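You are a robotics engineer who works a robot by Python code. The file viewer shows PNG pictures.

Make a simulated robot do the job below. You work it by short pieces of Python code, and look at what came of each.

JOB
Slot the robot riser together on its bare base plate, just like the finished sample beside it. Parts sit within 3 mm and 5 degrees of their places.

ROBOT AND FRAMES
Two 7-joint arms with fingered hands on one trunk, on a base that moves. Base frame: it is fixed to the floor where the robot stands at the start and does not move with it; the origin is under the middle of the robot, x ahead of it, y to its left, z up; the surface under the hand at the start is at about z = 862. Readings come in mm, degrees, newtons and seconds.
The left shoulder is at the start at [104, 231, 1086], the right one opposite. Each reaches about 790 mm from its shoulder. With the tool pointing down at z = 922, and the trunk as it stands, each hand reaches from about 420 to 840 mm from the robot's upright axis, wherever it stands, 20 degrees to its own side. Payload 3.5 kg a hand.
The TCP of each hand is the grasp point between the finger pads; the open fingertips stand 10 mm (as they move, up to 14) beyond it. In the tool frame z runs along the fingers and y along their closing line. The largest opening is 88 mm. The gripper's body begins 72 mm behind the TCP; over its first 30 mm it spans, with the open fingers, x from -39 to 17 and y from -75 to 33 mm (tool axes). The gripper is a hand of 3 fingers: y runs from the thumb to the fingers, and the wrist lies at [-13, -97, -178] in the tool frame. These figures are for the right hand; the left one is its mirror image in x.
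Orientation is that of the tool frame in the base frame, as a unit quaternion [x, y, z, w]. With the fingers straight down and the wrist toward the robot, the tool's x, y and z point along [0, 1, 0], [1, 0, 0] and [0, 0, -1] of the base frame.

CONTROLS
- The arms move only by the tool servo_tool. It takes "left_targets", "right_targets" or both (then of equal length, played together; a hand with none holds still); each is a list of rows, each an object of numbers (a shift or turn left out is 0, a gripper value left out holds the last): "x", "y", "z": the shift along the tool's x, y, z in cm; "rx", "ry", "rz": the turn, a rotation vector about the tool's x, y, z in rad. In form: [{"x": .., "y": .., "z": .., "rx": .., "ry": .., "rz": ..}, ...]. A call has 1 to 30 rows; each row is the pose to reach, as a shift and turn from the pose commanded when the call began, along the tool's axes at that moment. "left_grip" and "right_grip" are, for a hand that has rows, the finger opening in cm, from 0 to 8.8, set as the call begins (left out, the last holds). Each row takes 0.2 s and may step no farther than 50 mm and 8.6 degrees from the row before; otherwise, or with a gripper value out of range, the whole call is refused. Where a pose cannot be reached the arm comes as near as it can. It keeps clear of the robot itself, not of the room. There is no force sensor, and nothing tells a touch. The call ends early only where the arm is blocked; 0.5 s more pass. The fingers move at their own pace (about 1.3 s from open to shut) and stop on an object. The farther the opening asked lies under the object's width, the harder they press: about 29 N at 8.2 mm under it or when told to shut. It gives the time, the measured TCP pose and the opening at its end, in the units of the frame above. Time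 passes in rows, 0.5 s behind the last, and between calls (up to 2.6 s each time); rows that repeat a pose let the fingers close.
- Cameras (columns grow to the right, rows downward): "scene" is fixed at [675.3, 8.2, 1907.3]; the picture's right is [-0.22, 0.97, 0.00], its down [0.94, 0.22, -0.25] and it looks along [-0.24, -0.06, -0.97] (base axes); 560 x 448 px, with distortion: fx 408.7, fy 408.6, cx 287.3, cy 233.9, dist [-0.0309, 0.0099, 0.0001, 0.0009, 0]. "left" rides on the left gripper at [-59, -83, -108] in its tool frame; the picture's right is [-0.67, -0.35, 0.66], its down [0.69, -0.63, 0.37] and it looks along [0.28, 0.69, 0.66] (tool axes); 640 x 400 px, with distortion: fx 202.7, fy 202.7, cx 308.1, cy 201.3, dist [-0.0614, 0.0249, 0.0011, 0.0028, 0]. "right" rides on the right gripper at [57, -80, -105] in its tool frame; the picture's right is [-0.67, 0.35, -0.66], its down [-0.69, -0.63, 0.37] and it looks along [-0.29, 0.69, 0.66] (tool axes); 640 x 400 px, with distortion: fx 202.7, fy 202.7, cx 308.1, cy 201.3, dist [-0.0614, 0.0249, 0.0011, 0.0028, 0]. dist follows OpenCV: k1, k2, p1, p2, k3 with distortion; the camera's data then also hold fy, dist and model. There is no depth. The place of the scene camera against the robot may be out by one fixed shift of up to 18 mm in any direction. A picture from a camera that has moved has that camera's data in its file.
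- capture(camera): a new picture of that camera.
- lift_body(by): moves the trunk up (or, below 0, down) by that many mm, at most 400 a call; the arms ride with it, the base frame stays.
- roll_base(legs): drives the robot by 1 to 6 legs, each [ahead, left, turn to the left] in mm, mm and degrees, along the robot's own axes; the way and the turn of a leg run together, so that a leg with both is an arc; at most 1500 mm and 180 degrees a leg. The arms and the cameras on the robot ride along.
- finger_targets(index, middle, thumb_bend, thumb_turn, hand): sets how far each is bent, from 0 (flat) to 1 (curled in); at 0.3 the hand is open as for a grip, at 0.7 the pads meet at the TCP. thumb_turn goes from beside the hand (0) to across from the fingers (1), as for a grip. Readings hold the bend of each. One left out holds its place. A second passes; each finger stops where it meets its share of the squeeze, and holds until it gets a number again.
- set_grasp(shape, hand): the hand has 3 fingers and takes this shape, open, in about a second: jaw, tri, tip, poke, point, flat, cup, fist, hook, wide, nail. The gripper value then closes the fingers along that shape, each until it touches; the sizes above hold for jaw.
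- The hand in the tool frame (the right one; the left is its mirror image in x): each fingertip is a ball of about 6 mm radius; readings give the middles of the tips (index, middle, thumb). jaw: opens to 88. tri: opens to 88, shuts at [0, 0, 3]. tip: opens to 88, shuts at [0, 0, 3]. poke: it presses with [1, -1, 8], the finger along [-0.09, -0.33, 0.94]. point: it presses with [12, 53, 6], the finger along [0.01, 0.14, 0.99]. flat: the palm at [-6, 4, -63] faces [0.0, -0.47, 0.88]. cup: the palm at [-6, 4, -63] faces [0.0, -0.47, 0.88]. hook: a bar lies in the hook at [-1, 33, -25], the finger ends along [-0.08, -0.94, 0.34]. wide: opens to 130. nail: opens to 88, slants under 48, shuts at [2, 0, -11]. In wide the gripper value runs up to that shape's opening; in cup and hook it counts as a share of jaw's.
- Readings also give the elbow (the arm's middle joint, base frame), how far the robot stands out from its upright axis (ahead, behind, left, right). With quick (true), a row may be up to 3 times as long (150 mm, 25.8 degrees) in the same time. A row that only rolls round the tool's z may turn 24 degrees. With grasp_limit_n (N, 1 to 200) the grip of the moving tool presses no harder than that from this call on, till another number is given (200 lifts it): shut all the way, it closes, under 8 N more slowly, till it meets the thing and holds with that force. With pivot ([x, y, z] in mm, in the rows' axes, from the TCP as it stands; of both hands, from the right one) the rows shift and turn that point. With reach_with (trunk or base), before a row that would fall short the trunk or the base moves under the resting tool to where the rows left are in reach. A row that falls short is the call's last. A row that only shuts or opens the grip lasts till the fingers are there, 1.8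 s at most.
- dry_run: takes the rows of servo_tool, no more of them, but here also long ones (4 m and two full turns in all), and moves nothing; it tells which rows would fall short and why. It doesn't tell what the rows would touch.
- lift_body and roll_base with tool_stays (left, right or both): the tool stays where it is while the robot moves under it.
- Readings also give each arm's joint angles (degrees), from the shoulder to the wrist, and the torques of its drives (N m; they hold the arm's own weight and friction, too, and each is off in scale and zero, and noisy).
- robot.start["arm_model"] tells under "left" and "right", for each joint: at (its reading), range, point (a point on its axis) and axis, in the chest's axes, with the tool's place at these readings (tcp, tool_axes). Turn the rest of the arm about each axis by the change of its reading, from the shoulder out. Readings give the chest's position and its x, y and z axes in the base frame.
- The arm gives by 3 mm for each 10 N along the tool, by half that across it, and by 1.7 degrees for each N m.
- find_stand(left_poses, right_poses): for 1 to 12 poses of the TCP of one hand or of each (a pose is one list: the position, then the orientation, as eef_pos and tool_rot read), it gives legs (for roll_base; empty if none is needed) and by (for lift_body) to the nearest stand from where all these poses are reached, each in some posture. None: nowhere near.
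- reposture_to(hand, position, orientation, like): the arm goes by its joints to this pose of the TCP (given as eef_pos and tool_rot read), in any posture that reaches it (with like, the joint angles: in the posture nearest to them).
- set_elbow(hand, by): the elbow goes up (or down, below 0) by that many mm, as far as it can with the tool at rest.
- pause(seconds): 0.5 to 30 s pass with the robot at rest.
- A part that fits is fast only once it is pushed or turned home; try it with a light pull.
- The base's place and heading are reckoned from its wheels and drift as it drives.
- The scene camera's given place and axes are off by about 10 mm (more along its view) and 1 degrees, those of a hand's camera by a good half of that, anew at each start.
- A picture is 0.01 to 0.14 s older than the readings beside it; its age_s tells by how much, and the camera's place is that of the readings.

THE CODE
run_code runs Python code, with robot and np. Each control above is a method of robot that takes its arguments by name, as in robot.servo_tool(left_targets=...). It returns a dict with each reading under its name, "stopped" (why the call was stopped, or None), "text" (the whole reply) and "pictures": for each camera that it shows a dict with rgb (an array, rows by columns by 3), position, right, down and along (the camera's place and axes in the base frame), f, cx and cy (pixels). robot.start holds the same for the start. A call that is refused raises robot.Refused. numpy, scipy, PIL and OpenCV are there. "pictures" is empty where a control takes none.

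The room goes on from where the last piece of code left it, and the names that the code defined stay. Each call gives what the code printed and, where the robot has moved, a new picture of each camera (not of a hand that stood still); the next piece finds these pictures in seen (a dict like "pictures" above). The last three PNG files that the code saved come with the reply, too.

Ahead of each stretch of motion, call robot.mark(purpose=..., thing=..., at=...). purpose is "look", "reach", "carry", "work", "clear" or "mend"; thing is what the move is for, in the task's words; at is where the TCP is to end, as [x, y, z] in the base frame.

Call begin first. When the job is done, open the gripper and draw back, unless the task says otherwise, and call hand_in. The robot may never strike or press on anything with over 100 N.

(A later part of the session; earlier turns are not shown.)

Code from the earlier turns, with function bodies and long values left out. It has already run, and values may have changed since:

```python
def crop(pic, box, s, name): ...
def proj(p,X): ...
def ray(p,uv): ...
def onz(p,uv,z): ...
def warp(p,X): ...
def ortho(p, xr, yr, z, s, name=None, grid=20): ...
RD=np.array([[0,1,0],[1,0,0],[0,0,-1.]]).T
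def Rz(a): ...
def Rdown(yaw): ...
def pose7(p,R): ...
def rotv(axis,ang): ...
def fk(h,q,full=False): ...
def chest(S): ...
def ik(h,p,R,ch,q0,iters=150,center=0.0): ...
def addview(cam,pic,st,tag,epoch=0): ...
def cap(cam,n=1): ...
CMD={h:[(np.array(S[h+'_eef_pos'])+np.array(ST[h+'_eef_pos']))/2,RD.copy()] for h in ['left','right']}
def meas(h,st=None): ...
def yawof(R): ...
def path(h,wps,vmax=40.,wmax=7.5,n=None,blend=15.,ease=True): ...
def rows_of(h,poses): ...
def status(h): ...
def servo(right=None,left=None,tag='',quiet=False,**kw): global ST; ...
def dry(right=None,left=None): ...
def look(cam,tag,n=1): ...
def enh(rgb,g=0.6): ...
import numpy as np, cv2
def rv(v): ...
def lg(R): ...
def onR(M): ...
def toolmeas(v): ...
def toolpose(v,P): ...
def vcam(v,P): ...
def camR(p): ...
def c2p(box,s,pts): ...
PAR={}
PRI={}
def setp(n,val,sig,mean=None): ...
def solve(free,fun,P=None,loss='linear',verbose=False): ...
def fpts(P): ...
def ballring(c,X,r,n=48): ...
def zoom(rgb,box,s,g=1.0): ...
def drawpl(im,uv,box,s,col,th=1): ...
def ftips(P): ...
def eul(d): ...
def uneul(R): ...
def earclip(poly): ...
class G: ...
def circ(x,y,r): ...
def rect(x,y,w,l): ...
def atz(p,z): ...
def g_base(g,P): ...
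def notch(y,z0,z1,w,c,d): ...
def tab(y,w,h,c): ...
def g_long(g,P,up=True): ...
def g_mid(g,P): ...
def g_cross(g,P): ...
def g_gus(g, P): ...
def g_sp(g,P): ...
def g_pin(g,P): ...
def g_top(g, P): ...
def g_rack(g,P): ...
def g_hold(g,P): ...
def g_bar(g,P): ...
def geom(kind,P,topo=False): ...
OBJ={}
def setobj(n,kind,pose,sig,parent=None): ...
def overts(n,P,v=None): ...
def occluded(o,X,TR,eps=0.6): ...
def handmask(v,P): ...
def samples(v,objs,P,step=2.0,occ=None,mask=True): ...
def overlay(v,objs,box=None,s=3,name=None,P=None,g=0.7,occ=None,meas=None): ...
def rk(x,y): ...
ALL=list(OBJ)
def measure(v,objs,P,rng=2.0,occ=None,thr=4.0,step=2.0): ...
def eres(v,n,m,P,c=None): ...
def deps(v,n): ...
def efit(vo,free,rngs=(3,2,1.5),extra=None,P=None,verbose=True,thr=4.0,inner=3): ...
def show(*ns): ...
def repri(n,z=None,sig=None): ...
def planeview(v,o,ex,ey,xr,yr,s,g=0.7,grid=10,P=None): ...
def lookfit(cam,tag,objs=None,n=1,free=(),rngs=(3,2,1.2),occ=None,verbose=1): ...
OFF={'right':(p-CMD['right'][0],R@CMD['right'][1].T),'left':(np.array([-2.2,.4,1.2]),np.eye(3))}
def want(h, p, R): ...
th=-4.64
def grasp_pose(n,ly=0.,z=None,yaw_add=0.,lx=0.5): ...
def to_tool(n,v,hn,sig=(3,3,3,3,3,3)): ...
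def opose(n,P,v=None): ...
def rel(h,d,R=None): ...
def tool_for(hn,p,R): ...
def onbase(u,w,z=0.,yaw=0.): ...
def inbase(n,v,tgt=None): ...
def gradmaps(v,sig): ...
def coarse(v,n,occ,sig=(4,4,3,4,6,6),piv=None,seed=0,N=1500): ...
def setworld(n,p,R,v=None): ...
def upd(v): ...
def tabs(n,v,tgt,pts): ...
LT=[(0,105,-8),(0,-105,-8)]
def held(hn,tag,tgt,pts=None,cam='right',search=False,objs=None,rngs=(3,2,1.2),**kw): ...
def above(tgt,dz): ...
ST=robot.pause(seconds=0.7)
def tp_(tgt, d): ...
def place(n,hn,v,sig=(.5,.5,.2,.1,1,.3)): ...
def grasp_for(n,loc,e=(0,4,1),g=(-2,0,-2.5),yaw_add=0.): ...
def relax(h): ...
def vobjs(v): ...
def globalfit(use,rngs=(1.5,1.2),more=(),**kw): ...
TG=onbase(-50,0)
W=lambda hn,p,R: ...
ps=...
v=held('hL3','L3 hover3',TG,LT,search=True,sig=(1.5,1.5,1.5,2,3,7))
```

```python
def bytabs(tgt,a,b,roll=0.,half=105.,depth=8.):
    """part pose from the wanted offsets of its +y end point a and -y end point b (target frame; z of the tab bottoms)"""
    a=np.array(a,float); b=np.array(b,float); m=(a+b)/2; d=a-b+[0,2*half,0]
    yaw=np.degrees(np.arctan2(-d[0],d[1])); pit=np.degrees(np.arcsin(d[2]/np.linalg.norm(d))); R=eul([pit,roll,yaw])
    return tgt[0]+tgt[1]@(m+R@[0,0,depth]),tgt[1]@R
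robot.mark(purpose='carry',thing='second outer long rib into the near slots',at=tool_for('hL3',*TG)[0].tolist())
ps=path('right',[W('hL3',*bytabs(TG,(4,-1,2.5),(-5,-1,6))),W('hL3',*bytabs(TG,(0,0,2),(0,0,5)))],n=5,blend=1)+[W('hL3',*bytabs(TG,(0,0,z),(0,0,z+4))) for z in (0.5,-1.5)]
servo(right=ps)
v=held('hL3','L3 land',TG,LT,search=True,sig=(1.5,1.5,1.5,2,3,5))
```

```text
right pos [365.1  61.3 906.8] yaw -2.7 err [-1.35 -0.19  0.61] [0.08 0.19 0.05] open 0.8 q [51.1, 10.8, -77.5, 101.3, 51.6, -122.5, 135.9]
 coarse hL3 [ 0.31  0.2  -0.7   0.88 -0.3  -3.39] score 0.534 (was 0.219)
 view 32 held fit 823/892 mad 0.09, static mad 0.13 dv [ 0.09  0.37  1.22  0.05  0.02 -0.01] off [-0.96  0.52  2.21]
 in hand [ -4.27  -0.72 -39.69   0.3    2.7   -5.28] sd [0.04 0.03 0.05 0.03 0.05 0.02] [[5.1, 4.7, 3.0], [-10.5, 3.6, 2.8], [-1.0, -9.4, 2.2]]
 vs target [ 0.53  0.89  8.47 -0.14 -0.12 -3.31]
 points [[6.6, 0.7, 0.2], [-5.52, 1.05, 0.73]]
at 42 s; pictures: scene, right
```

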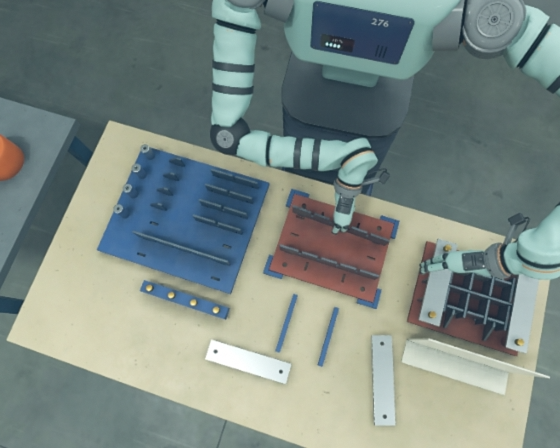

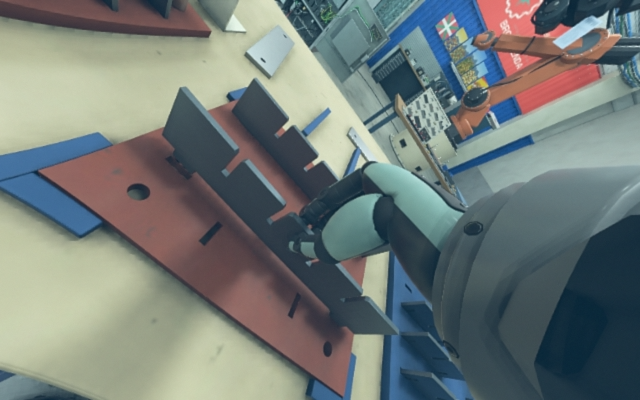

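```python
PAR['hL3'][5]=-2.5
seq=[((6.6,0.5,-1.2),(-3,0.5,1.8)),((6.6,0.1,-1.2),(0,0.1,1.8)),((6.6,0,-1.0),(0,0,1.2)),((6.6,0,-0.5),(0,0,-1.0)),((6.6,0,-0.2),(0,0,-3.2))]
servo(right=[W('hL3',*bytabs(TG,a,b)) for a,b in seq])
v=held('hL3','L3 walk1',TG,LT,search=True,sig=(1,1,1,1,2,2))
```

```text
right pos [367.2  59.3 907.6] yaw -4.1 err [-1.93 -0.14  3.56] [-0.18  0.03 -0.12] open 1.3 q [51.3, 11.2, -77.7, 101.0, 51.4, -121.5, 137.2]
 coarse hL3 [ 0.34 -0.18  0.29 -0.62  0.05 -2.79] score 0.535 (was 0.280)
 view 33 held fit 825/898 mad 0.10, static mad 0.11 dv [0.35 0.37 0.13 0.09 0.09 0.  ] off [-0.82  0.65  3.41]
 in hand [ -4.43  -1.2  -38.98  -0.52   2.89  -5.3 ] sd [0.04 0.03 0.05 0.03 0.05 0.02] [[5.1, 4.7, 3.0], [-10.5, 3.6, 2.8], [-1.3, -8.8, 1.6]]
 vs target [ 3.22 -0.54  8.2   0.02  0.22 -4.75]
 points [[11.89, -0.89, 0.23], [-5.51, -0.17, 0.18]]
at 43 s; pictures: scene
```

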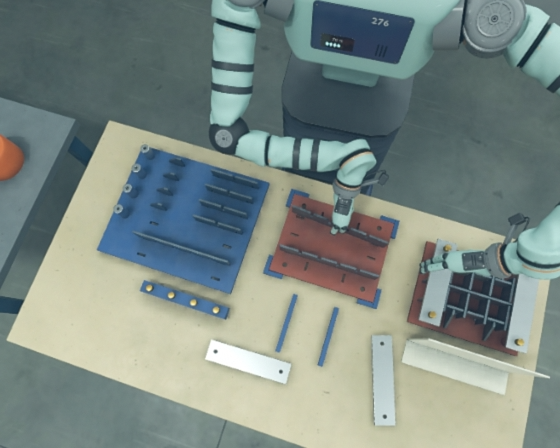

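```python
OFF['right']=(np.array([-1.0,0.6,2.2]),OFF['right'][1]); PAR['hL3'][2]=-39.6; PAR['hL3'][5]=-2.5
def withpitch(pR,dp):  # extra pitch of the hand about the grip point
    p,R=pR; return p,TG[1]@rv([dp,0,0])@TG[1].T@R
seq=[((11.9,-0.5,2),(-5.5,-0.3,0),1.5),((8,-0.2,3.5),(-5.5,-0.2,0),2),((3,0,3.5),(-5.5,0,0),2),((0,0,3),(-5.5,0,0),2),((0,0,1),(-5.5,0,0),1.5),((0,0,-2),(-5.5,0,0),0.7),((0,0,-4.5),(-5.5,0,0),0)]
servo(right=[withpitch(W('hL3',*bytabs(TG,a,b)),dp) for a,b,dp in seq])
v=held('hL3','L3 walk2',TG,LT,search=True,sig=(1,1,1,1,2,3))
```

```text
right pos [361.4  61.8 908.4] yaw -3.6 err [-1.92  0.32  5.01] [-0.12  0.06 -0.12] open 1.1 q [50.3, 10.1, -77.5, 101.2, 51.8, -124.5, 137.5]
 coarse hL3 [ 0.13 -0.21  0.18  1.37 -1.33 -4.42] score 0.537 (was 0.169)
 view 34 held fit 840/902 mad 0.10, static mad 0.12 dv [-0.24  0.16  0.1   0.04  0.02 -0.03] off [-1.78  0.21  4.42]
 in hand [ -3.56  -0.35 -39.31   0.61   1.65  -6.98] sd [0.04 0.03 0.05 0.03 0.05 0.02] [[5.1, 4.7, 3.0], [-10.5, 3.6, 2.8], [0.3, -7.8, 1.9]]
 vs target [-2.59  0.51  8.29  0.01 -1.39 -5.96]
 points [[8.5, -0.08, 0.31], [-13.29, 1.05, 0.27]]
at 45 s; pictures: scene, right
```

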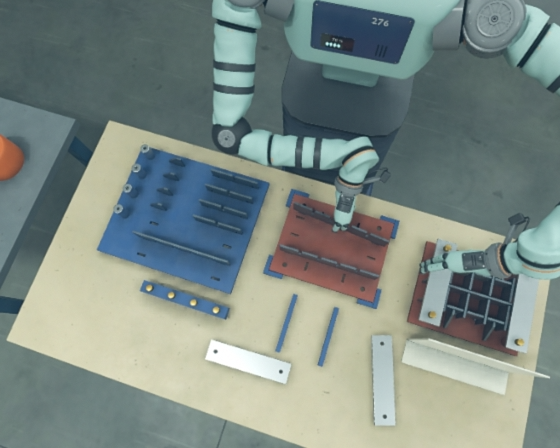

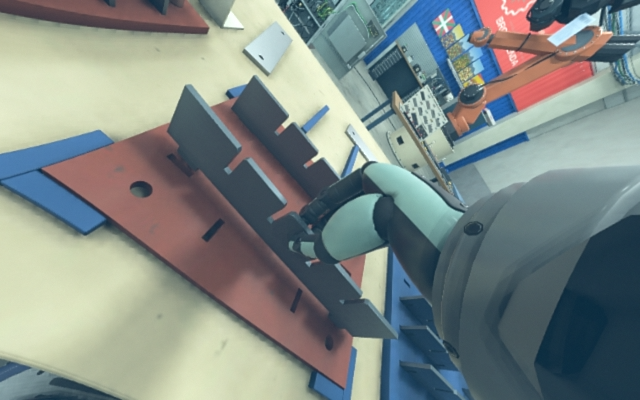

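```python
print(ST['right_bend'],ST['right_fingertips'])
robot.mark(purpose='mend',thing='grip on the second outer long rib',at=CMD['right'][0].tolist())
ST=robot.finger_targets(index=0.70,middle=0.70,thumb_bend=0.8,hand='right')
print(ST['clock'],ST['stopped'],ST['right_bend'],ST['right_fingertips'],ST['right_opening'],ST['right_shape'])
v=held('hL3','L3 backstop',TG,LT,search=True,sig=(1.5,1,1,1,3,2))
print(ST['text'])
```

```text
[0.7, 0.71, 0.68, 1.0] [[5.1, 4.7, 3.0], [-10.5, 3.6, 2.8], [0.3, -7.8, 1.9]]
45.4 None [0.65, 0.69, 0.69, 1.0] [[4.8, 8.5, 4.9], [-11.5, 6.5, 3.6], [0.1, -4.7, 1.5]] 0.3 fingers
 coarse hL3 [ 3.76  0.04 -0.42 -0.    4.11 -0.06] score 0.527 (was 0.323)
 view 35 held fit 837/904 mad 0.10, static mad 0.13 dv [-0.28  0.2   0.12  0.02  0.04 -0.02] off [-1.68  0.32  4.31]
 in hand [ -2.96  -0.37 -39.27   0.64   5.99  -7.02] sd [0.04 0.03 0.05 0.03 0.06 0.02] [[4.8, 8.5, 4.9], [-11.5, 6.5, 3.6], [0.1, -4.7, 1.5]]
 vs target [-1.92  0.59  8.25  0.02  2.98 -5.96]
 points [[8.57, 0.07, 0.3], [-13.25, 1.2, 0.23]]
clock: 45.4
left_eef_pos: [446.6, 291.5, 1051.2]
left_tool_rot: [0.991, 0.131, 0.0, 0.0]
left_opening: 87.7
left_shape: jaw
left_bend: [0.3, 0.3, 0.3, 0.97]
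left_fingertips: [[-4.6, 49.3, 1.6], [9.2, 50.0, 3.1], [0.0, -50.4, 0.5]]
left_joint angles: [60.4, 81.4, -67.0, 98.9, 139.0, -62.5, -40.8]
left_joint torques: [10.95, 8.61, 6.78, 0.24, 0.23, 0.18, 0.0]
left_elbow: [175.7, 504.9, 1291.8]
right_eef_pos: [361.5, 61.9, 908.3]
right_tool_rot: [0.729, 0.684, 0.012, 0.025]
right_opening: 0.3
right_shape: fingers
right_bend: [0.65, 0.69, 0.69, 1.0]
right_fingertips: [[4.8, 8.5, 4.9], [-11.5, 6.5, 3.6], [0.1, -4.7, 1.5]]
right_joint angles: [50.4, 10.0, -77.5, 101.1, 51.9, -124.4, 137.4]
right_joint torques: [9.34, -2.7, 5.06, 3.9, -0.45, -0.09, 0.13]
right_elbow: [257.5, -230.9, 1081.7]
trunk travel left (down, up): [-350.0, 105.0]
robot x, y, heading: [3.6, 1.6, -0.1]
stands out: [488.0, 230.0, 575.0, 309.0]
chest position: [-18.5, 1.4, 1276.0]
chest axes: [[0.9995, -0.0001, -0.0327], [0.0, 1.0, -0.0013], [0.0327, 0.0013, 0.9995]]
at 45 s; pictures: scene
```

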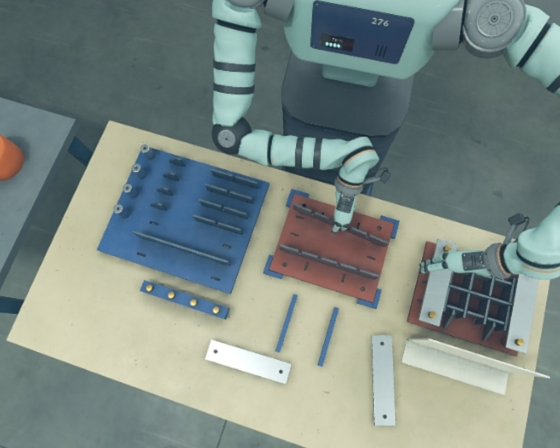

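```python
OFF['right']=(np.array([-1.2,0.6,1.9]),OFF['right'][1]); PAR['hL3'][2]=-39.7; PAR['hL3'][5]=-5.5
robot.mark(purpose='carry',thing='second outer long rib into the near slots',at=tool_for('hL3',*TG)[0].tolist())
servo(right=path('right',[rel('right',[0,0,5]),W('hL3',*above(TG,12.5))],n=5,blend=1))
v=held('hL3','L3 hover5',TG,LT,search=True,sig=(1.5,1.5,1.5,2,3,5))
ST=robot.pause(seconds=0.5); print(ST['clock'],ST['right_bend'])
v=held('hL3','L3 hover5',TG,LT,search=True,sig=(1,1,1,1,2,4))
```

```text
right pos [361.3  61.5 912.1] yaw 1.0 err [-1.23  0.84  1.63] [-0.28  0.26  0.07] open 0.6 q [51.7, 12.0, -80.0, 103.9, 48.6, -121.6, 134.6]
 coarse hL3 [  0.95   0.74  -0.74  -0.59   4.02 -11.1 ] score 0.528 (was 0.088)
 view 36 held fit 874/918 mad 0.12, static mad 0.11 dv [ 0.55 -0.12  0.27 -0.    0.03  0.01] off [-0.65  0.48  2.52]
 in hand [ -5.31   0.3  -39.9   -1.49  10.13 -16.39] sd [0.04 0.03 0.04 0.03 0.06 0.02] [[4.9, 10.2, 5.4], [-10.5, 5.7, 3.7], [1.2, -3.7, 0.8]]
 vs target [ -1.87   0.28  12.67  -1.1    4.18 -10.83]
 points [[17.25, -1.66, 2.67], [-22.2, 2.12, 6.72]]
47.2 [0.63, 0.69, 0.68, 1.0]
 coarse hL3 [ 0.22  0.03 -0.3   0.06 -0.04 -0.22] score 0.547 (was 0.539)
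 view 37 held fit 876/917 mad 0.12, static mad 0.11 dv [ 0.52 -0.15  0.19 -0.01  0.06 -0.01] off [-0.56  0.47  2.52]
 in hand [ -5.45   0.35 -39.93  -1.49  10.33 -16.63] sd [0.04 0.03 0.04 0.03 0.06 0.02] [[4.4, 10.7, 4.7], [-10.5, 5.7, 3.7], [1.2, -3.7, 0.8]]
 vs target [ -1.95   0.32  12.62  -1.09   4.43 -11.11]
 points [[17.65, -1.69, 2.65], [-22.82, 2.28, 6.65]]
at 47 s; pictures: scene, right
```

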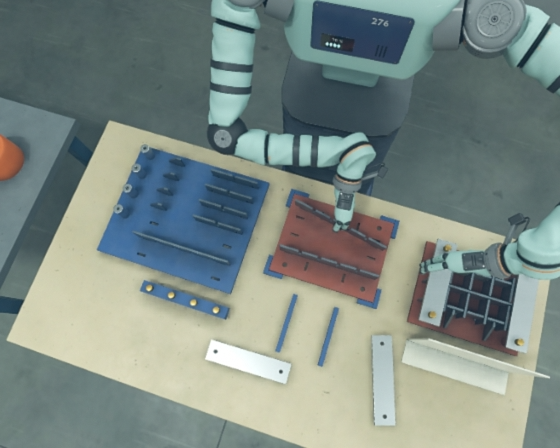

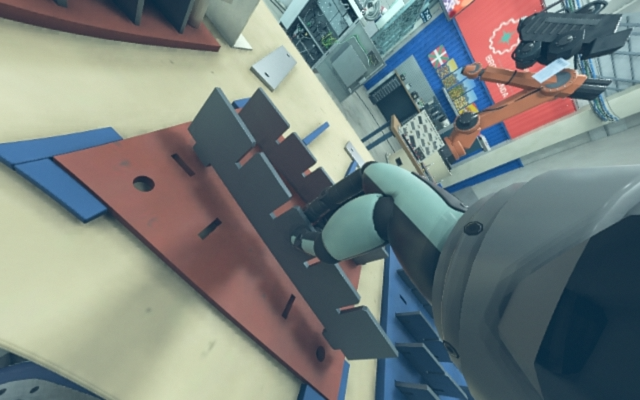

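```python
servo(right=path('right',[W('hL3',*above(TG,12))],n=7))
v=held('hL3','L3 hover6',TG,LT,search=True,sig=(1.5,1.5,1.5,2,3,5))
```

```text
right pos [360.   59.7 911.8] yaw 11.9 err [-1.13 -0.22  1.97] [-0.39  0.01 -0.29] open 0.6 q [56.1, 16.6, -87.3, 108.1, 40.0, -109.9, 128.7]
 coarse hL3 [ 0.26  0.06 -0.44 -0.25  1.19 -0.28] score 0.542 (was 0.526)
 view 38 held fit 924/945 mad 0.12, static mad 0.11 dv [ 1.08  0.32 -0.89  0.07 -0.01  0.08] off [-0.19  0.57  1.51]
 in hand [ -6.36   0.44 -39.98  -1.8   11.61 -16.84] sd [0.04 0.03 0.04 0.02 0.06 0.02] [[4.6, 9.9, 5.3], [-10.5, 5.7, 3.7], [1.2, -3.7, 0.8]]
 vs target [-0.31 -0.08 10.79 -0.29  0.98 -0.49]
 points [[0.45, -0.12, 2.26], [-1.35, -0.11, 3.31]]
at 49 s; pictures: scene, right
```

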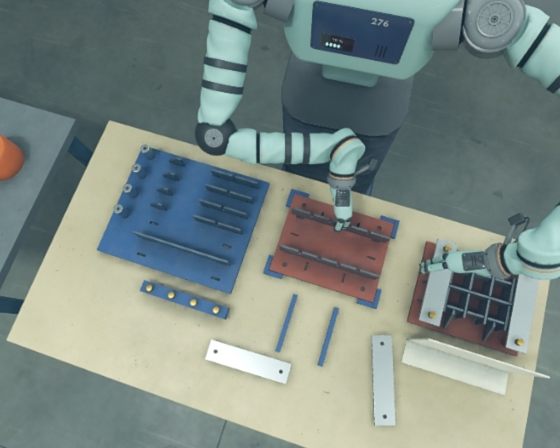

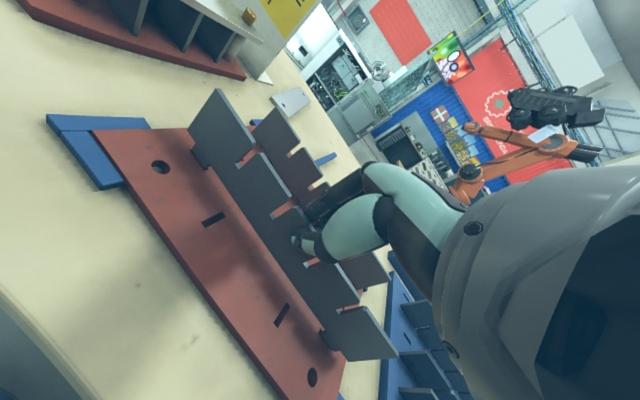

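```python
servo(right=[W('hL3',*bytabs(TG,(0.2,0,z),(0.2,0,z),roll=0.7)) for z in (2.2,1.6,0.3,-1.5,-3.5)])
v=held('hL3','L3 enter',TG,LT,search=True,sig=(1,1,1.5,1,2,2))
```

```text
right pos [360.2  60.7 904.8] yaw 12.4 err [-1.33  0.95  1.26] [ 0.06 -0.02 -0.14] open 0.6 q [55.9, 16.7, -88.3, 107.5, 38.1, -107.8, 128.5]
 coarse hL3 [ 0.41  0.1  -0.32 -0.9  -0.55 -0.1 ] score 0.512 (was 0.458)
 view 39 held fit 868/898 mad 0.11, static mad 0.11 dv [ 0.04  0.26  0.37 -0.02  0.01 -0.01] off [-0.75  1.4   1.96]
 in hand [ -6.17  -0.32 -40.08  -2.67  11.02 -16.69] sd [0.04 0.03 0.04 0.02 0.07 0.02] [[4.6, 9.9, 5.3], [-10.5, 5.7, 3.7], [1.2, -3.7, 0.8]]
 vs target [ 0.08  0.34  4.9  -0.58  0.14 -0.03]
 points [[0.12, 0.25, -4.15], [0.0, 0.26, -2.04]]
at 50 s; pictures: scene, right
```

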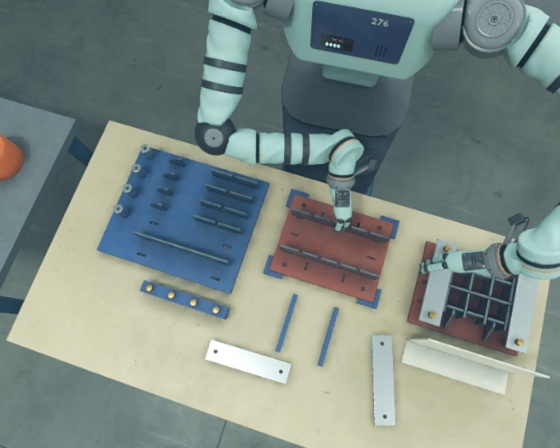

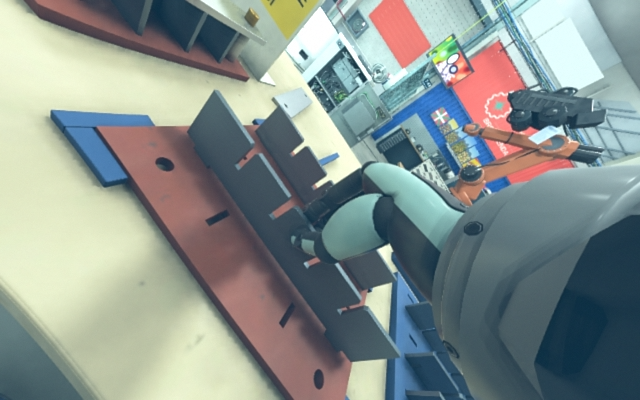

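```python
robot.mark(purpose='work',thing='second outer long rib, pressed home',at=tool_for('hL3',*TG)[0].tolist())
servo(right=[W('hL3',*tp_(TG,[0,0.1,z,0,0,0])) for z in (2.5,-0.5,-3)])
v=held('hL3','L3 home',TG,LT,search=True,sig=(1,1,1.5,1,1,1))
overlay(v,ALL+['hL3'],(100,50,420,380),4,'a.png');
```

```text
right pos [359.6  58.8 899.5] yaw 12.4 err [-1.7  -0.32  3.87] [ 0.03 -0.26 -0.13] open 0.5 q [55.4, 17.0, -89.1, 107.0, 36.1, -106.3, 128.8]
 coarse hL3 [ 0.53  0.22  0.57  0.06  0.34 -0.02] score 0.536 (was 0.498)
 view 40 held fit 839/879 mad 0.14, static mad 0.11 dv [-0.03  0.42  0.28  0.    0.   -0.01] off [-1.1   0.76  3.97]
 in hand [ -5.71  -0.18 -39.18  -2.69  10.92 -16.71] sd [0.06 0.03 0.04 0.02 0.11 0.02] [[4.6, 11.1, 5.6], [-10.5, 5.7, 3.7], [1.1, -3.7, -0.5]]
 vs target [ 0.07 -0.35 -0.02 -0.01 -0.31 -0.03]
 points [[0.16, -0.35, -8.04], [0.06, -0.35, -7.99]]
at 51 s; pictures: scene, right, a.png
```

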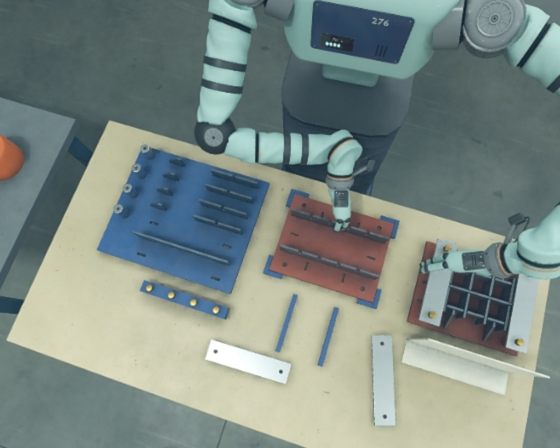

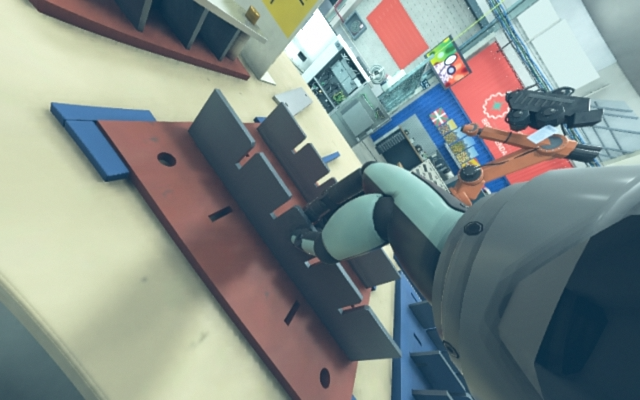

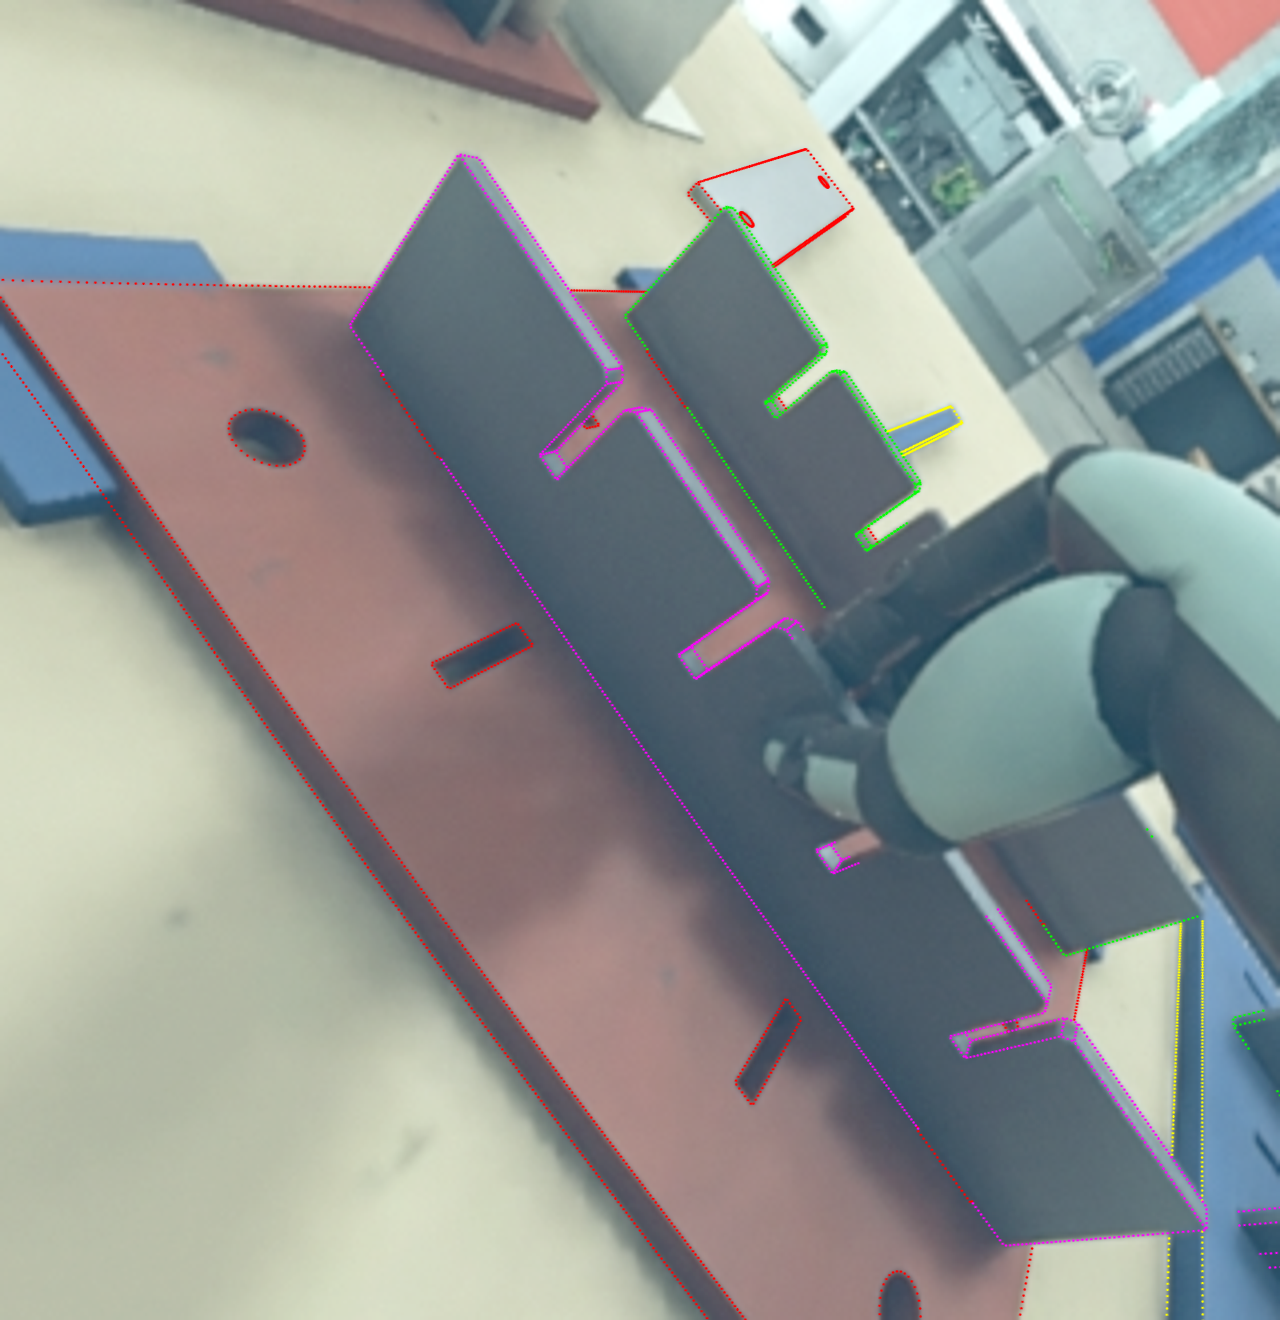

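```python
place('L3','hL3',v); TL3=TG
EC=(0,6,-12); GC=(-1.5,-1.0,-2.5)
OFF['right']=(np.array([-1.1,-0.6,3.0]),rv([0,0,0]))
gp,gR=grasp_for('C4',(0,0,37),EC,GC); print(gp,uneul(gR@RD.T))
robot.mark(purpose='clear',thing='second outer long rib',at=(CMD['right'][0]+[0,0,40]).tolist())
servo(right=[rel('right',[0,0,1]),rel('right',[0,0,2]),rel('right',[0,0,12]),rel('right',[0,0,35])],right_grip=2.2,quiet=True)
print(ST['right_shape'],ST['right_fingertips'])
v=lookfit('right','released L3',free=['L3p','L1p']); print(inbase('L3p',v,TG),inbase('L1p',v,onbase(50,0)))
def reach(gp,gR,h='right',z=945,via=None,**kw):
    c=CMD[h][0]; d=gp-c; d[2]=0; d/=np.linalg.norm(d)
    wps=[(np.r_[c[:2]+d[:2]*30,max(z,c[2])],CMD[h][1])] if c[2]<z-5 else []
    wps+=(via or [])+[want(h,np.r_[gp[:2]-d[:2]*10,z],gR),want(h,gp+[0,0,22],gR),want(h,gp,gR)]
    ps=path(h,wps,vmax=42,blend=12); return servo(**{h:ps},**kw)
robot.mark(purpose='reach',thing='first cross rib',at=gp.tolist())
reach(gp,gR)
v=lookfit('right','pregrasp C4'); print(gp)
overlay(v,ALL,(150,100,400,350),4,'a.png');
```

```text
[ 428.7  -250.06  889.55] [-1.25 -5.87  7.28]
jaw [[4.7, 17.7, 3.9], [-10.4, 16.7, 3.3], [0.1, -17.1, 3.2]]
view 41 right released L3 mad 0.11 
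 tool [361.25  60.96 932.09] yaw 12.37 dv [ 0.95  0.33  1.08 -0.01 -0.03  0.07] | tool-cmd [-0.05  1.83  1.45] [-0.02 -0.09 -0.15]
[ 0.05 -0.31 -0.02 -0.03 -0.43 -0.03] [ 0.26  0.33 -0.14  0.03 -0.12 -0.18]
right pos [ 428.8 -251.5  890.5] yaw 7.4 err [0.06 0.39 2.4 ] [ 0.02  0.17 -0.1 ] open 19.9 q [52.4, 69.3, -89.2, 116.6, 23.3, -56.7, 107.1]
view 42 right pregrasp C4 mad 0.13 
 tool [ 428.29 -252.42  890.98] yaw 7.53 dv [-0.06 -0.42  0.75  0.03 -0.09  0.01] | tool-cmd [-0.45 -0.53  2.88] [ 0.08  0.06 -0.02]
[ 428.7  -250.06  889.55]
at 56 s; pictures: scene, right, a.png
```

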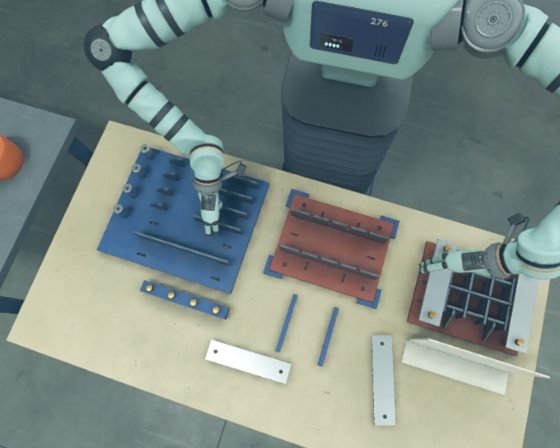

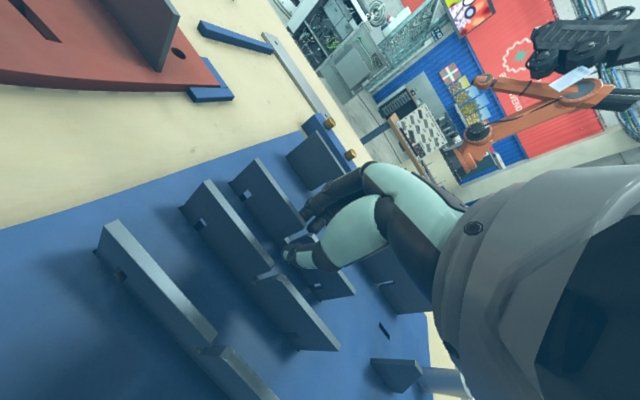

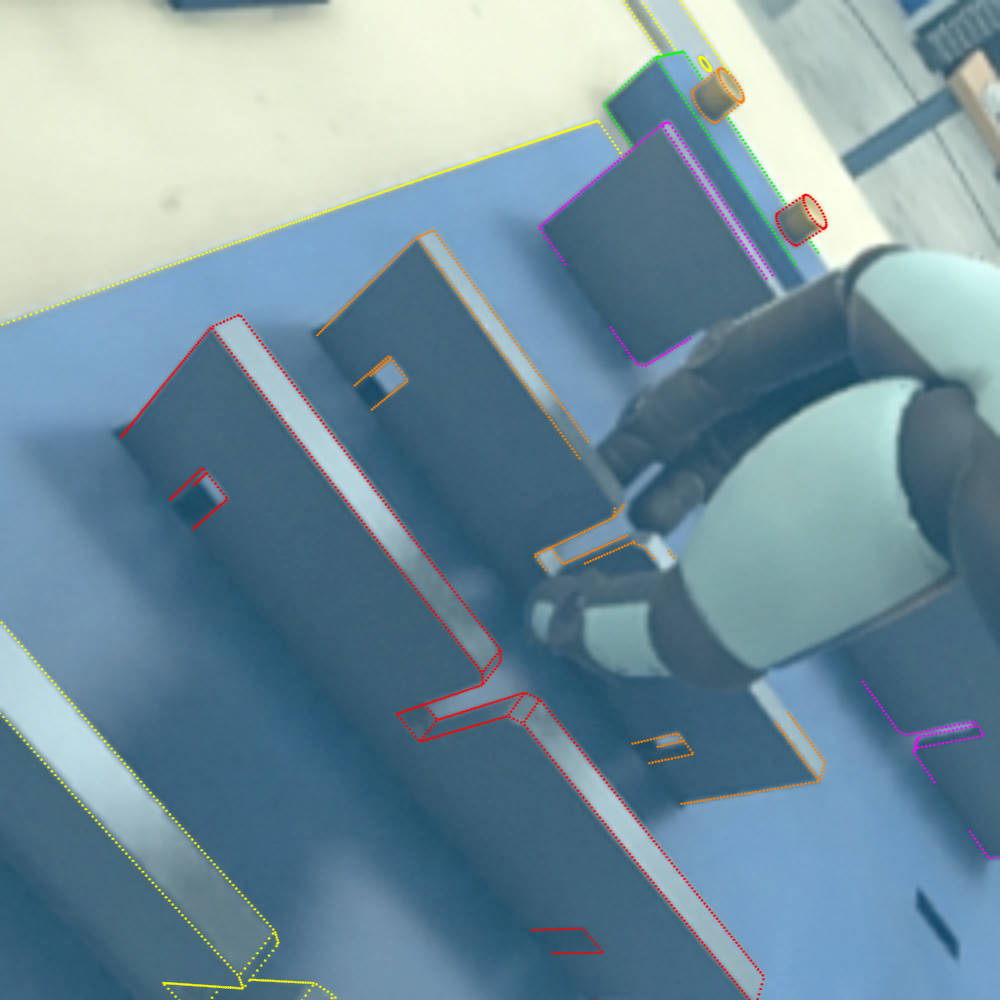

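```python
servo(right=[want('right',gp,gR)]*1,quiet=True)
ST=robot.finger_targets(index=0.72,middle=0.715,thumb_bend=0.8,hand='right')
print(ST['clock'],ST['stopped'],ST['right_bend'],ST['right_fingertips'],ST['right_opening'])
def grabbed(n,tag=None):
    hn='h'+n; old=PAR[n].copy(); pri=PRI[n]; setp(n,PAR[n],[2,2,1,.5,4,1] if OBJ[n][0] not in('sp','pin') else [1,1,.5,2,2,.01])
    v=lookfit('right' if tag is None else tag,'grasped '+n,free=[n]); print(' moved',PAR[n]-old)
    to_tool(n,v,hn); print(' in hand',PAR[hn]); ALL.remove(n); PAR[n]=old; PRI[n]=pri; return v
v=grabbed('C4')
overlay(v,ALL+['hC4'],(200,130,380,320),6,'a.png');
```

```text
57.3 None [0.64, 0.67, 0.76, 1.0] [[4.9, 11.3, 3.4], [-8.6, 9.0, 3.2], [1.7, -1.9, -0.2]] 0.0
view 43 right grasped C4 mad 0.14 
 tool [ 428.04 -249.35  889.02] yaw 7.47 dv [-0.65 -0.12 -0.08  0.03 -0.   -0.02] | tool-cmd [-1.11  0.17  2.34] [0.16 0.29 0.05]
 moved [-1.32  0.24 -2.7   0.09  6.86  0.15]
 in hand [ -6.06  -0.6  -41.4    0.03  12.54 -11.93]
at 57 s; pictures: scene, right, a.png
```

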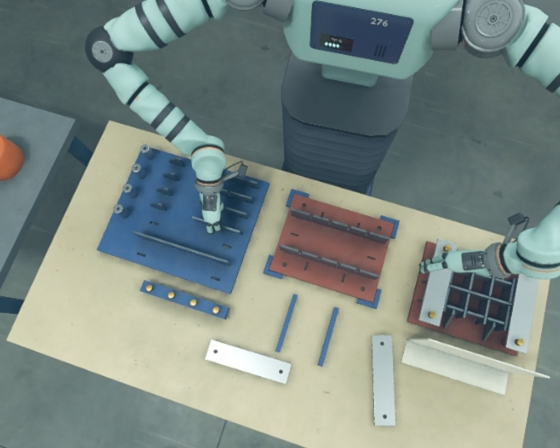

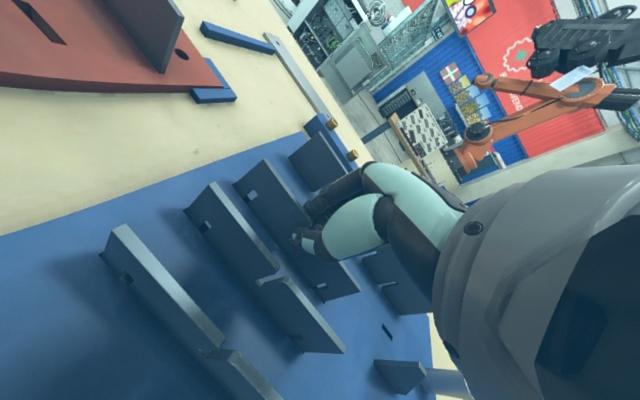

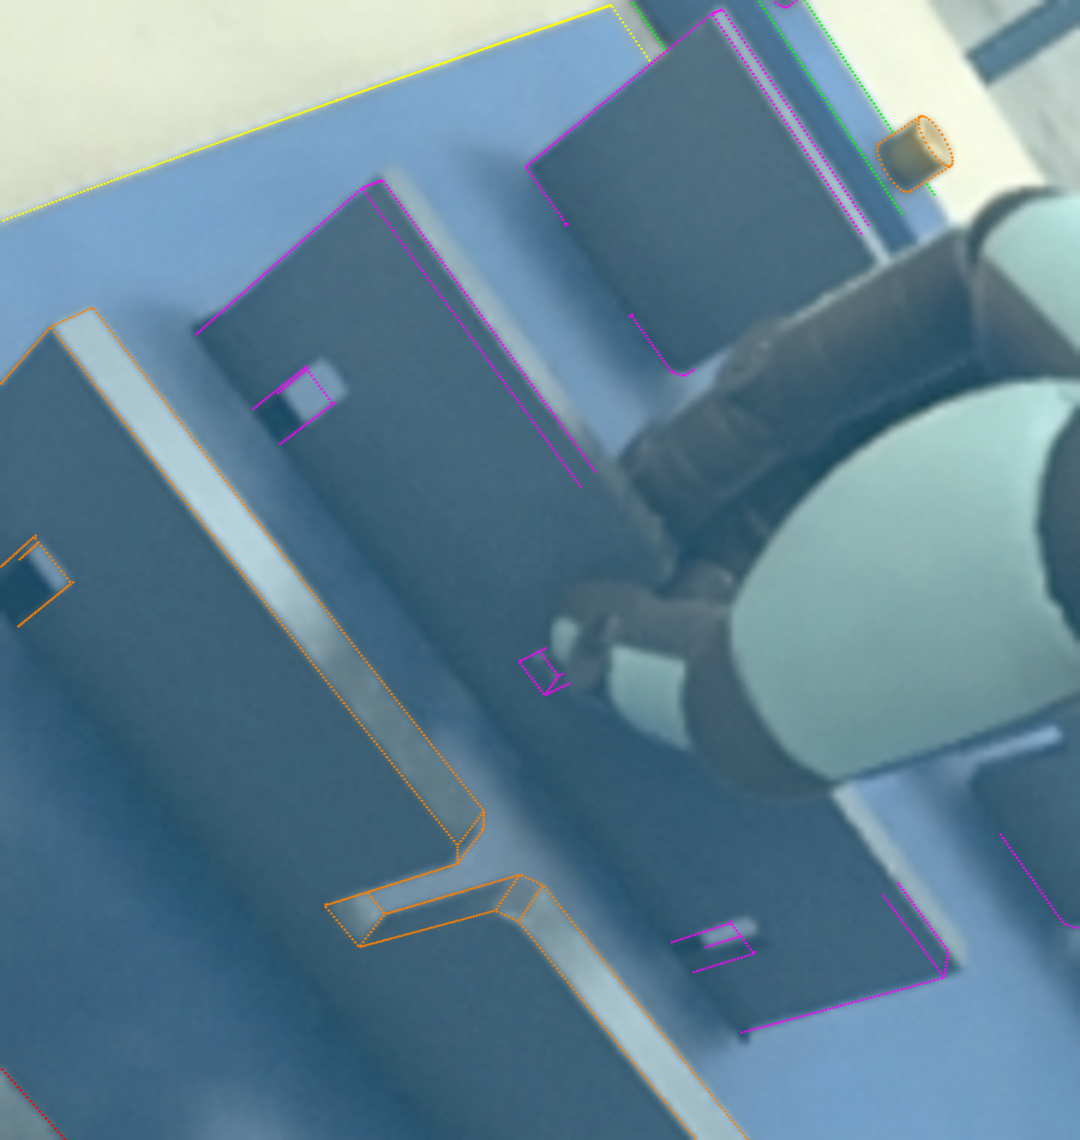

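```python
robot.mark(purpose='mend',thing='grip on the first cross rib',at=CMD['right'][0].tolist())
ST=robot.finger_targets(index=0.73,middle=0.71,thumb_bend=0.715,hand='right')
print(ST['clock'],ST['stopped'],ST['right_bend'],ST['right_fingertips'],ST['right_opening'])
TR=(PAR['C4'][:3].copy(),Rz(PAR['C4'][5])); CT=[(0,50,0),(0,-50,0)]
PAR['hC4'][:]=[-5.5,-0.5,-39,0,8,-12]
v=held('hC4','C4 regrip',TR,CT,search=True,sig=(1.5,1,1,1,4,1))
overlay(v,ALL+['hC4'],(200,130,380,320),6,'a.png');
```

```text
58.7 None [0.7, 0.7, 0.7, 1.0] [[5.9, 7.1, 3.0], [-8.7, 7.3, 2.9], [-3.8, -11.9, 3.3]] 6.0
 coarse hC4 [-3.63 -0.67 -0.8  -0.5  -8.9  -0.73] score 0.505 (was 0.294)
 view 44 held fit 274/298 mad 0.09, static mad 0.14 dv [-0.63 -0.02 -0.05  0.02 -0.01 -0.02] off [-0.83  0.32  2.37]
 in hand [ -4.08  -1.89 -38.51  -0.24  -1.1  -12.3 ] sd [0.17 0.09 0.15 0.13 0.24 0.12] [[5.9, 7.1, 3.0], [-8.7, 7.3, 2.9], [-3.8, -11.9, 3.3]]
 vs target [ 0.84 -0.56  0.43 -0.17 -6.87 -0.25]
 points [[1.05, -0.56, 0.28], [0.62, -0.56, 0.57]]
at 59 s; pictures: scene, right, a.png
```

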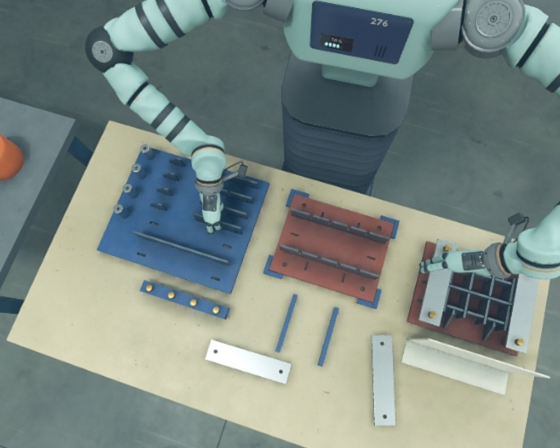

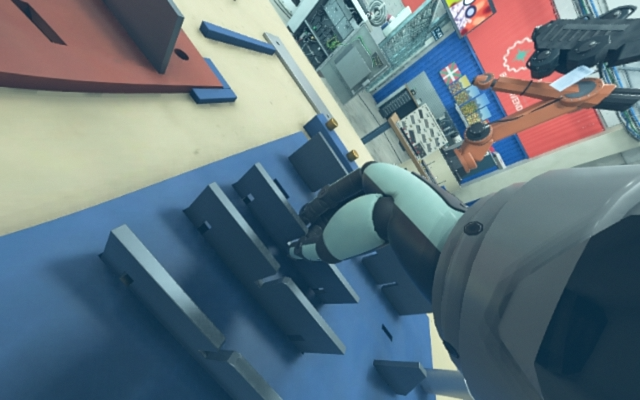

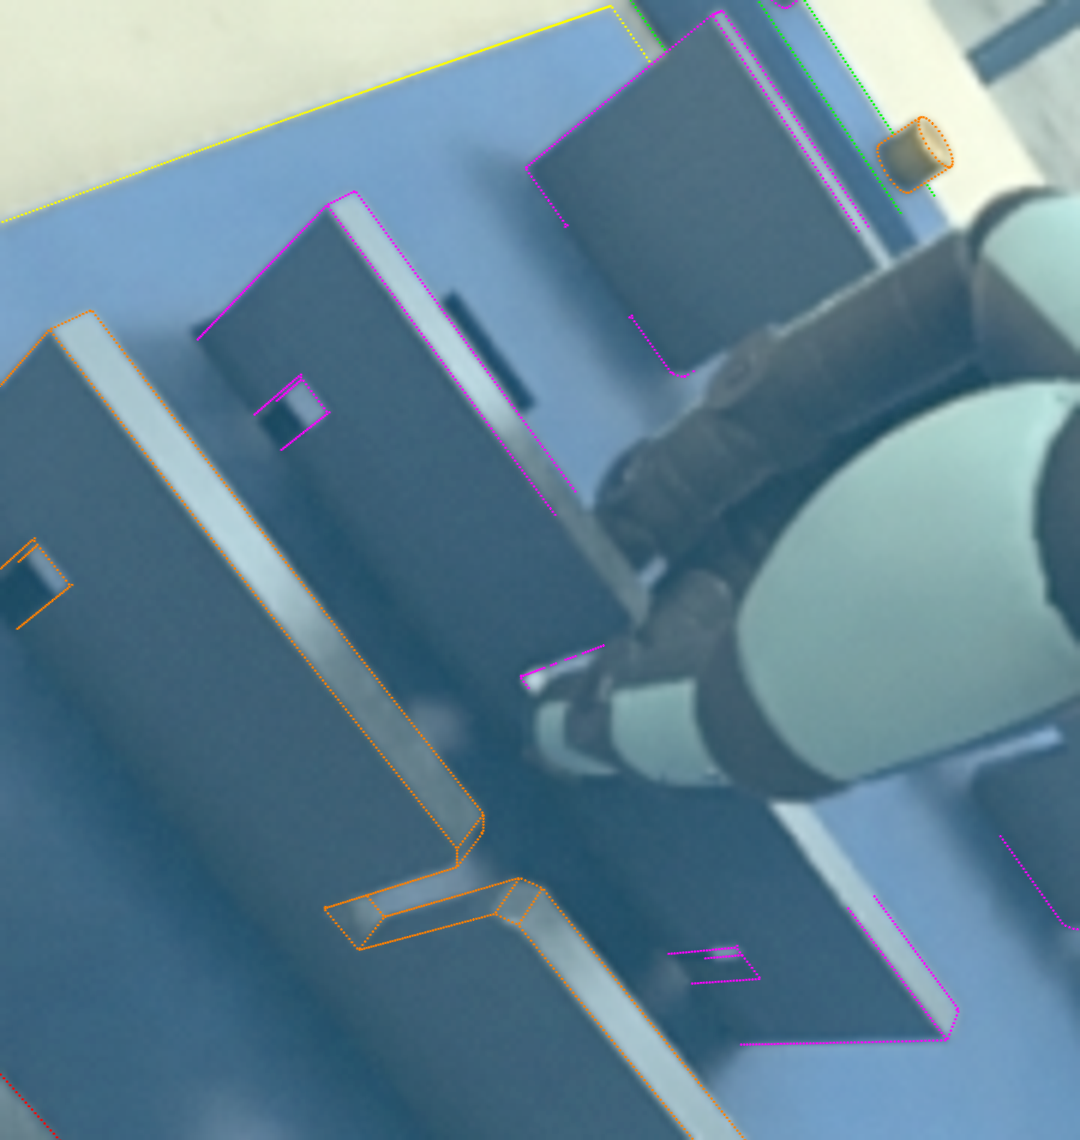

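```python
servo(right=[rel('right',[0,0,0])],right_grip=0.0,grasp_limit_n=9)
print(ST['clock'],ST['right_shape'],ST['right_bend'],ST['right_fingertips'])
PAR['hC4'][4]=5
v=held('hC4','C4 regrip2',TR,CT,search=True,sig=(2.5,1,1,1,4,1))
overlay(v,ALL+['hC4'],(200,130,380,320),6,'a.png');
```

```text
right pos [ 428.5 -250.3  889.2] yaw 7.4 err [-0.65 -0.77  2.53] [0.11 0.33 0.02] open 0.0 q [52.2, 68.6, -89.1, 116.3, 23.4, -57.2, 107.3]
59.4 jaw [0.7, 0.71, 0.7, 1.0] [[4.5, 5.0, 4.3], [-9.5, 2.9, 3.5], [-1.0, -5.9, 3.4]]
 coarse hC4 [-2.01  1.61 -0.8  -0.77 -3.62 -0.57] score 0.526 (was 0.308)
 view 45 held fit 268/284 mad 0.08, static mad 0.14 dv [-0.18  0.2  -0.19  0.03 -0.   -0.02] off [-0.74 -0.16  2.08]
 in hand [ -4.14  -0.67 -38.43  -0.14   1.31 -11.97] sd [0.21 0.1  0.2  0.23 0.27 0.21] [[4.5, 5.0, 4.3], [-9.5, 2.9, 3.5], [-1.0, -5.9, 3.4]]
 vs target [ 0.64  0.17  0.18 -0.07 -4.45  0.08]
 points [[0.57, 0.17, 0.12], [0.71, 0.17, 0.25]]
at 59 s; pictures: scene, right, a.png
```

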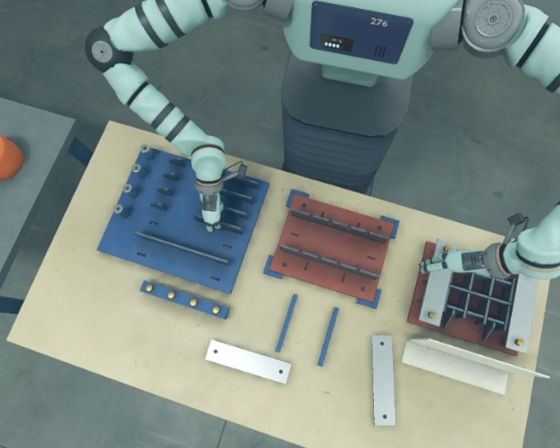

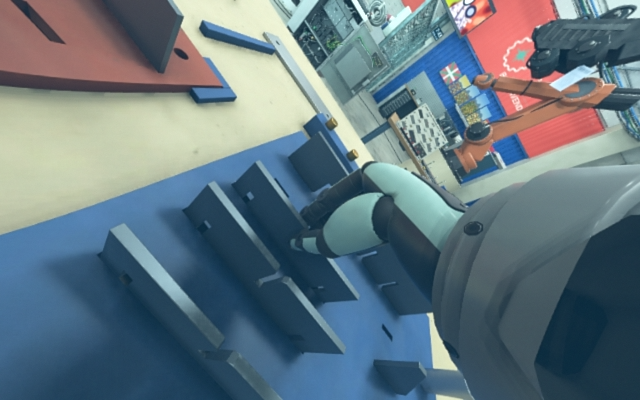

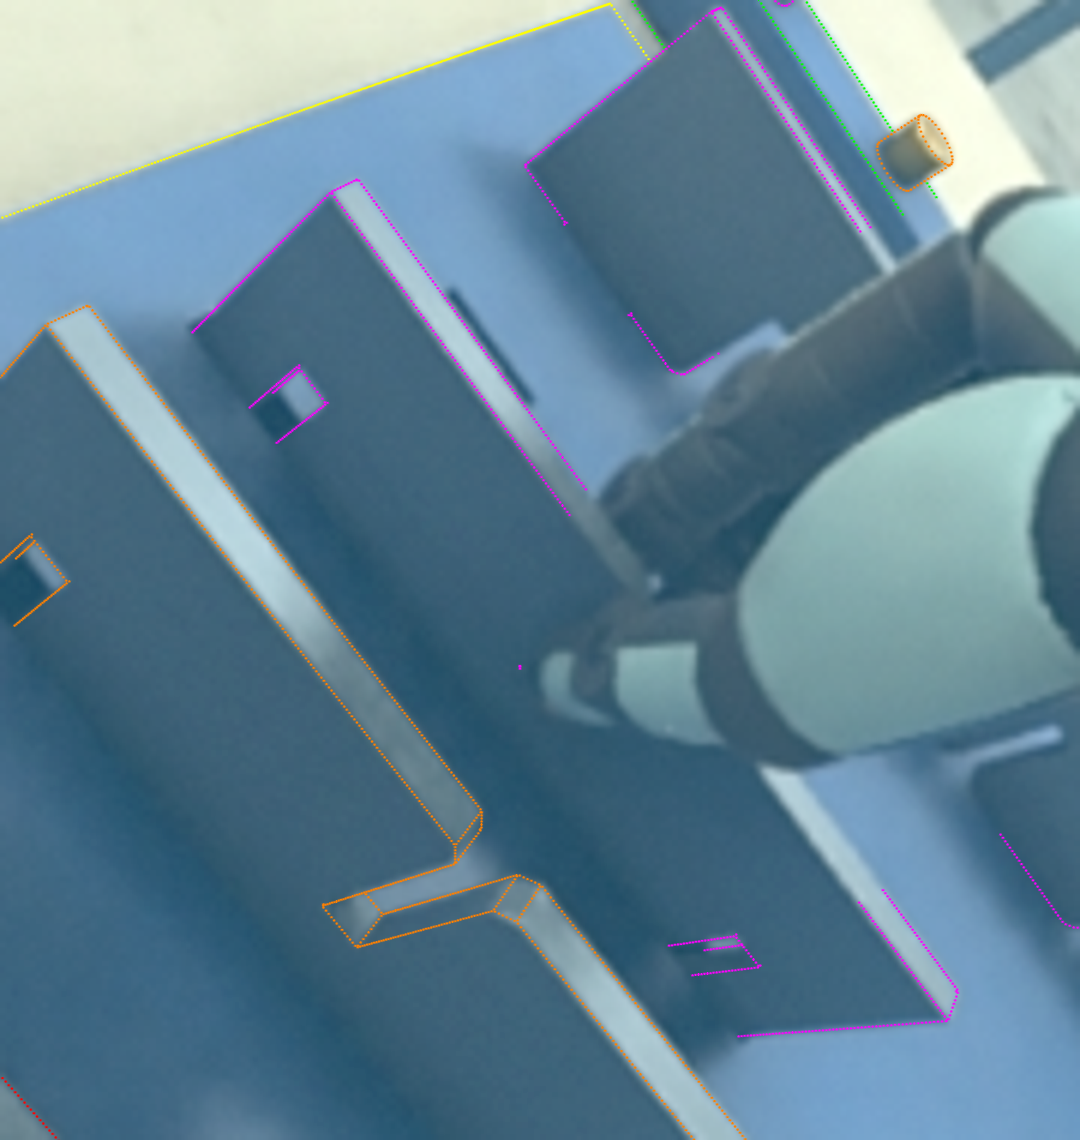

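```python
TG=onbase(0,75,0,90)
robot.mark(purpose='carry',thing='first cross rib to the leftmost notches',at=tool_for('hC4',*above(TG,55))[0].tolist())
servo(right=path('right',[rel('right',[0,0,10])],n=3))
print(ST['clock'],ST['right_bend'])
v=held('hC4','C4 lift1',TR,CT,search=True,sig=(1.5,1,2.5,1.5,3,1.5))
```

```text
right pos [ 426.1 -249.5  897.7] yaw 7.4 err [-3.05  0.03  1.03] [ 0.21  0.26 -0.06] open 0.0 q [52.9, 69.7, -88.8, 118.1, 25.0, -58.1, 107.0]
60.5 [0.7, 0.71, 0.7, 1.0]
 coarse hC4 [-0.32  1.04 -0.21 -0.76 -4.78 -0.03] score 0.509 (was 0.360)
 view 46 held fit 329/359 mad 0.08, static mad 0.14 dv [ 0.48  0.14  0.45  0.   -0.    0.01] off [-2.21  0.21  1.64]
 in hand [ -2.83  -0.37 -38.49  -0.36  -1.89 -11.48] sd [0.15 0.07 0.16 0.15 0.21 0.14] [[6.2, 4.3, 3.0], [-10.3, 2.1, 3.5], [-0.4, -4.8, 2.7]]
 vs target [ 0.35  0.99  9.8  -0.32 -7.64  0.5 ]
 points [[-0.09, 0.98, 9.52], [0.78, 0.99, 10.09]]
at 61 s; pictures: scene, right
```

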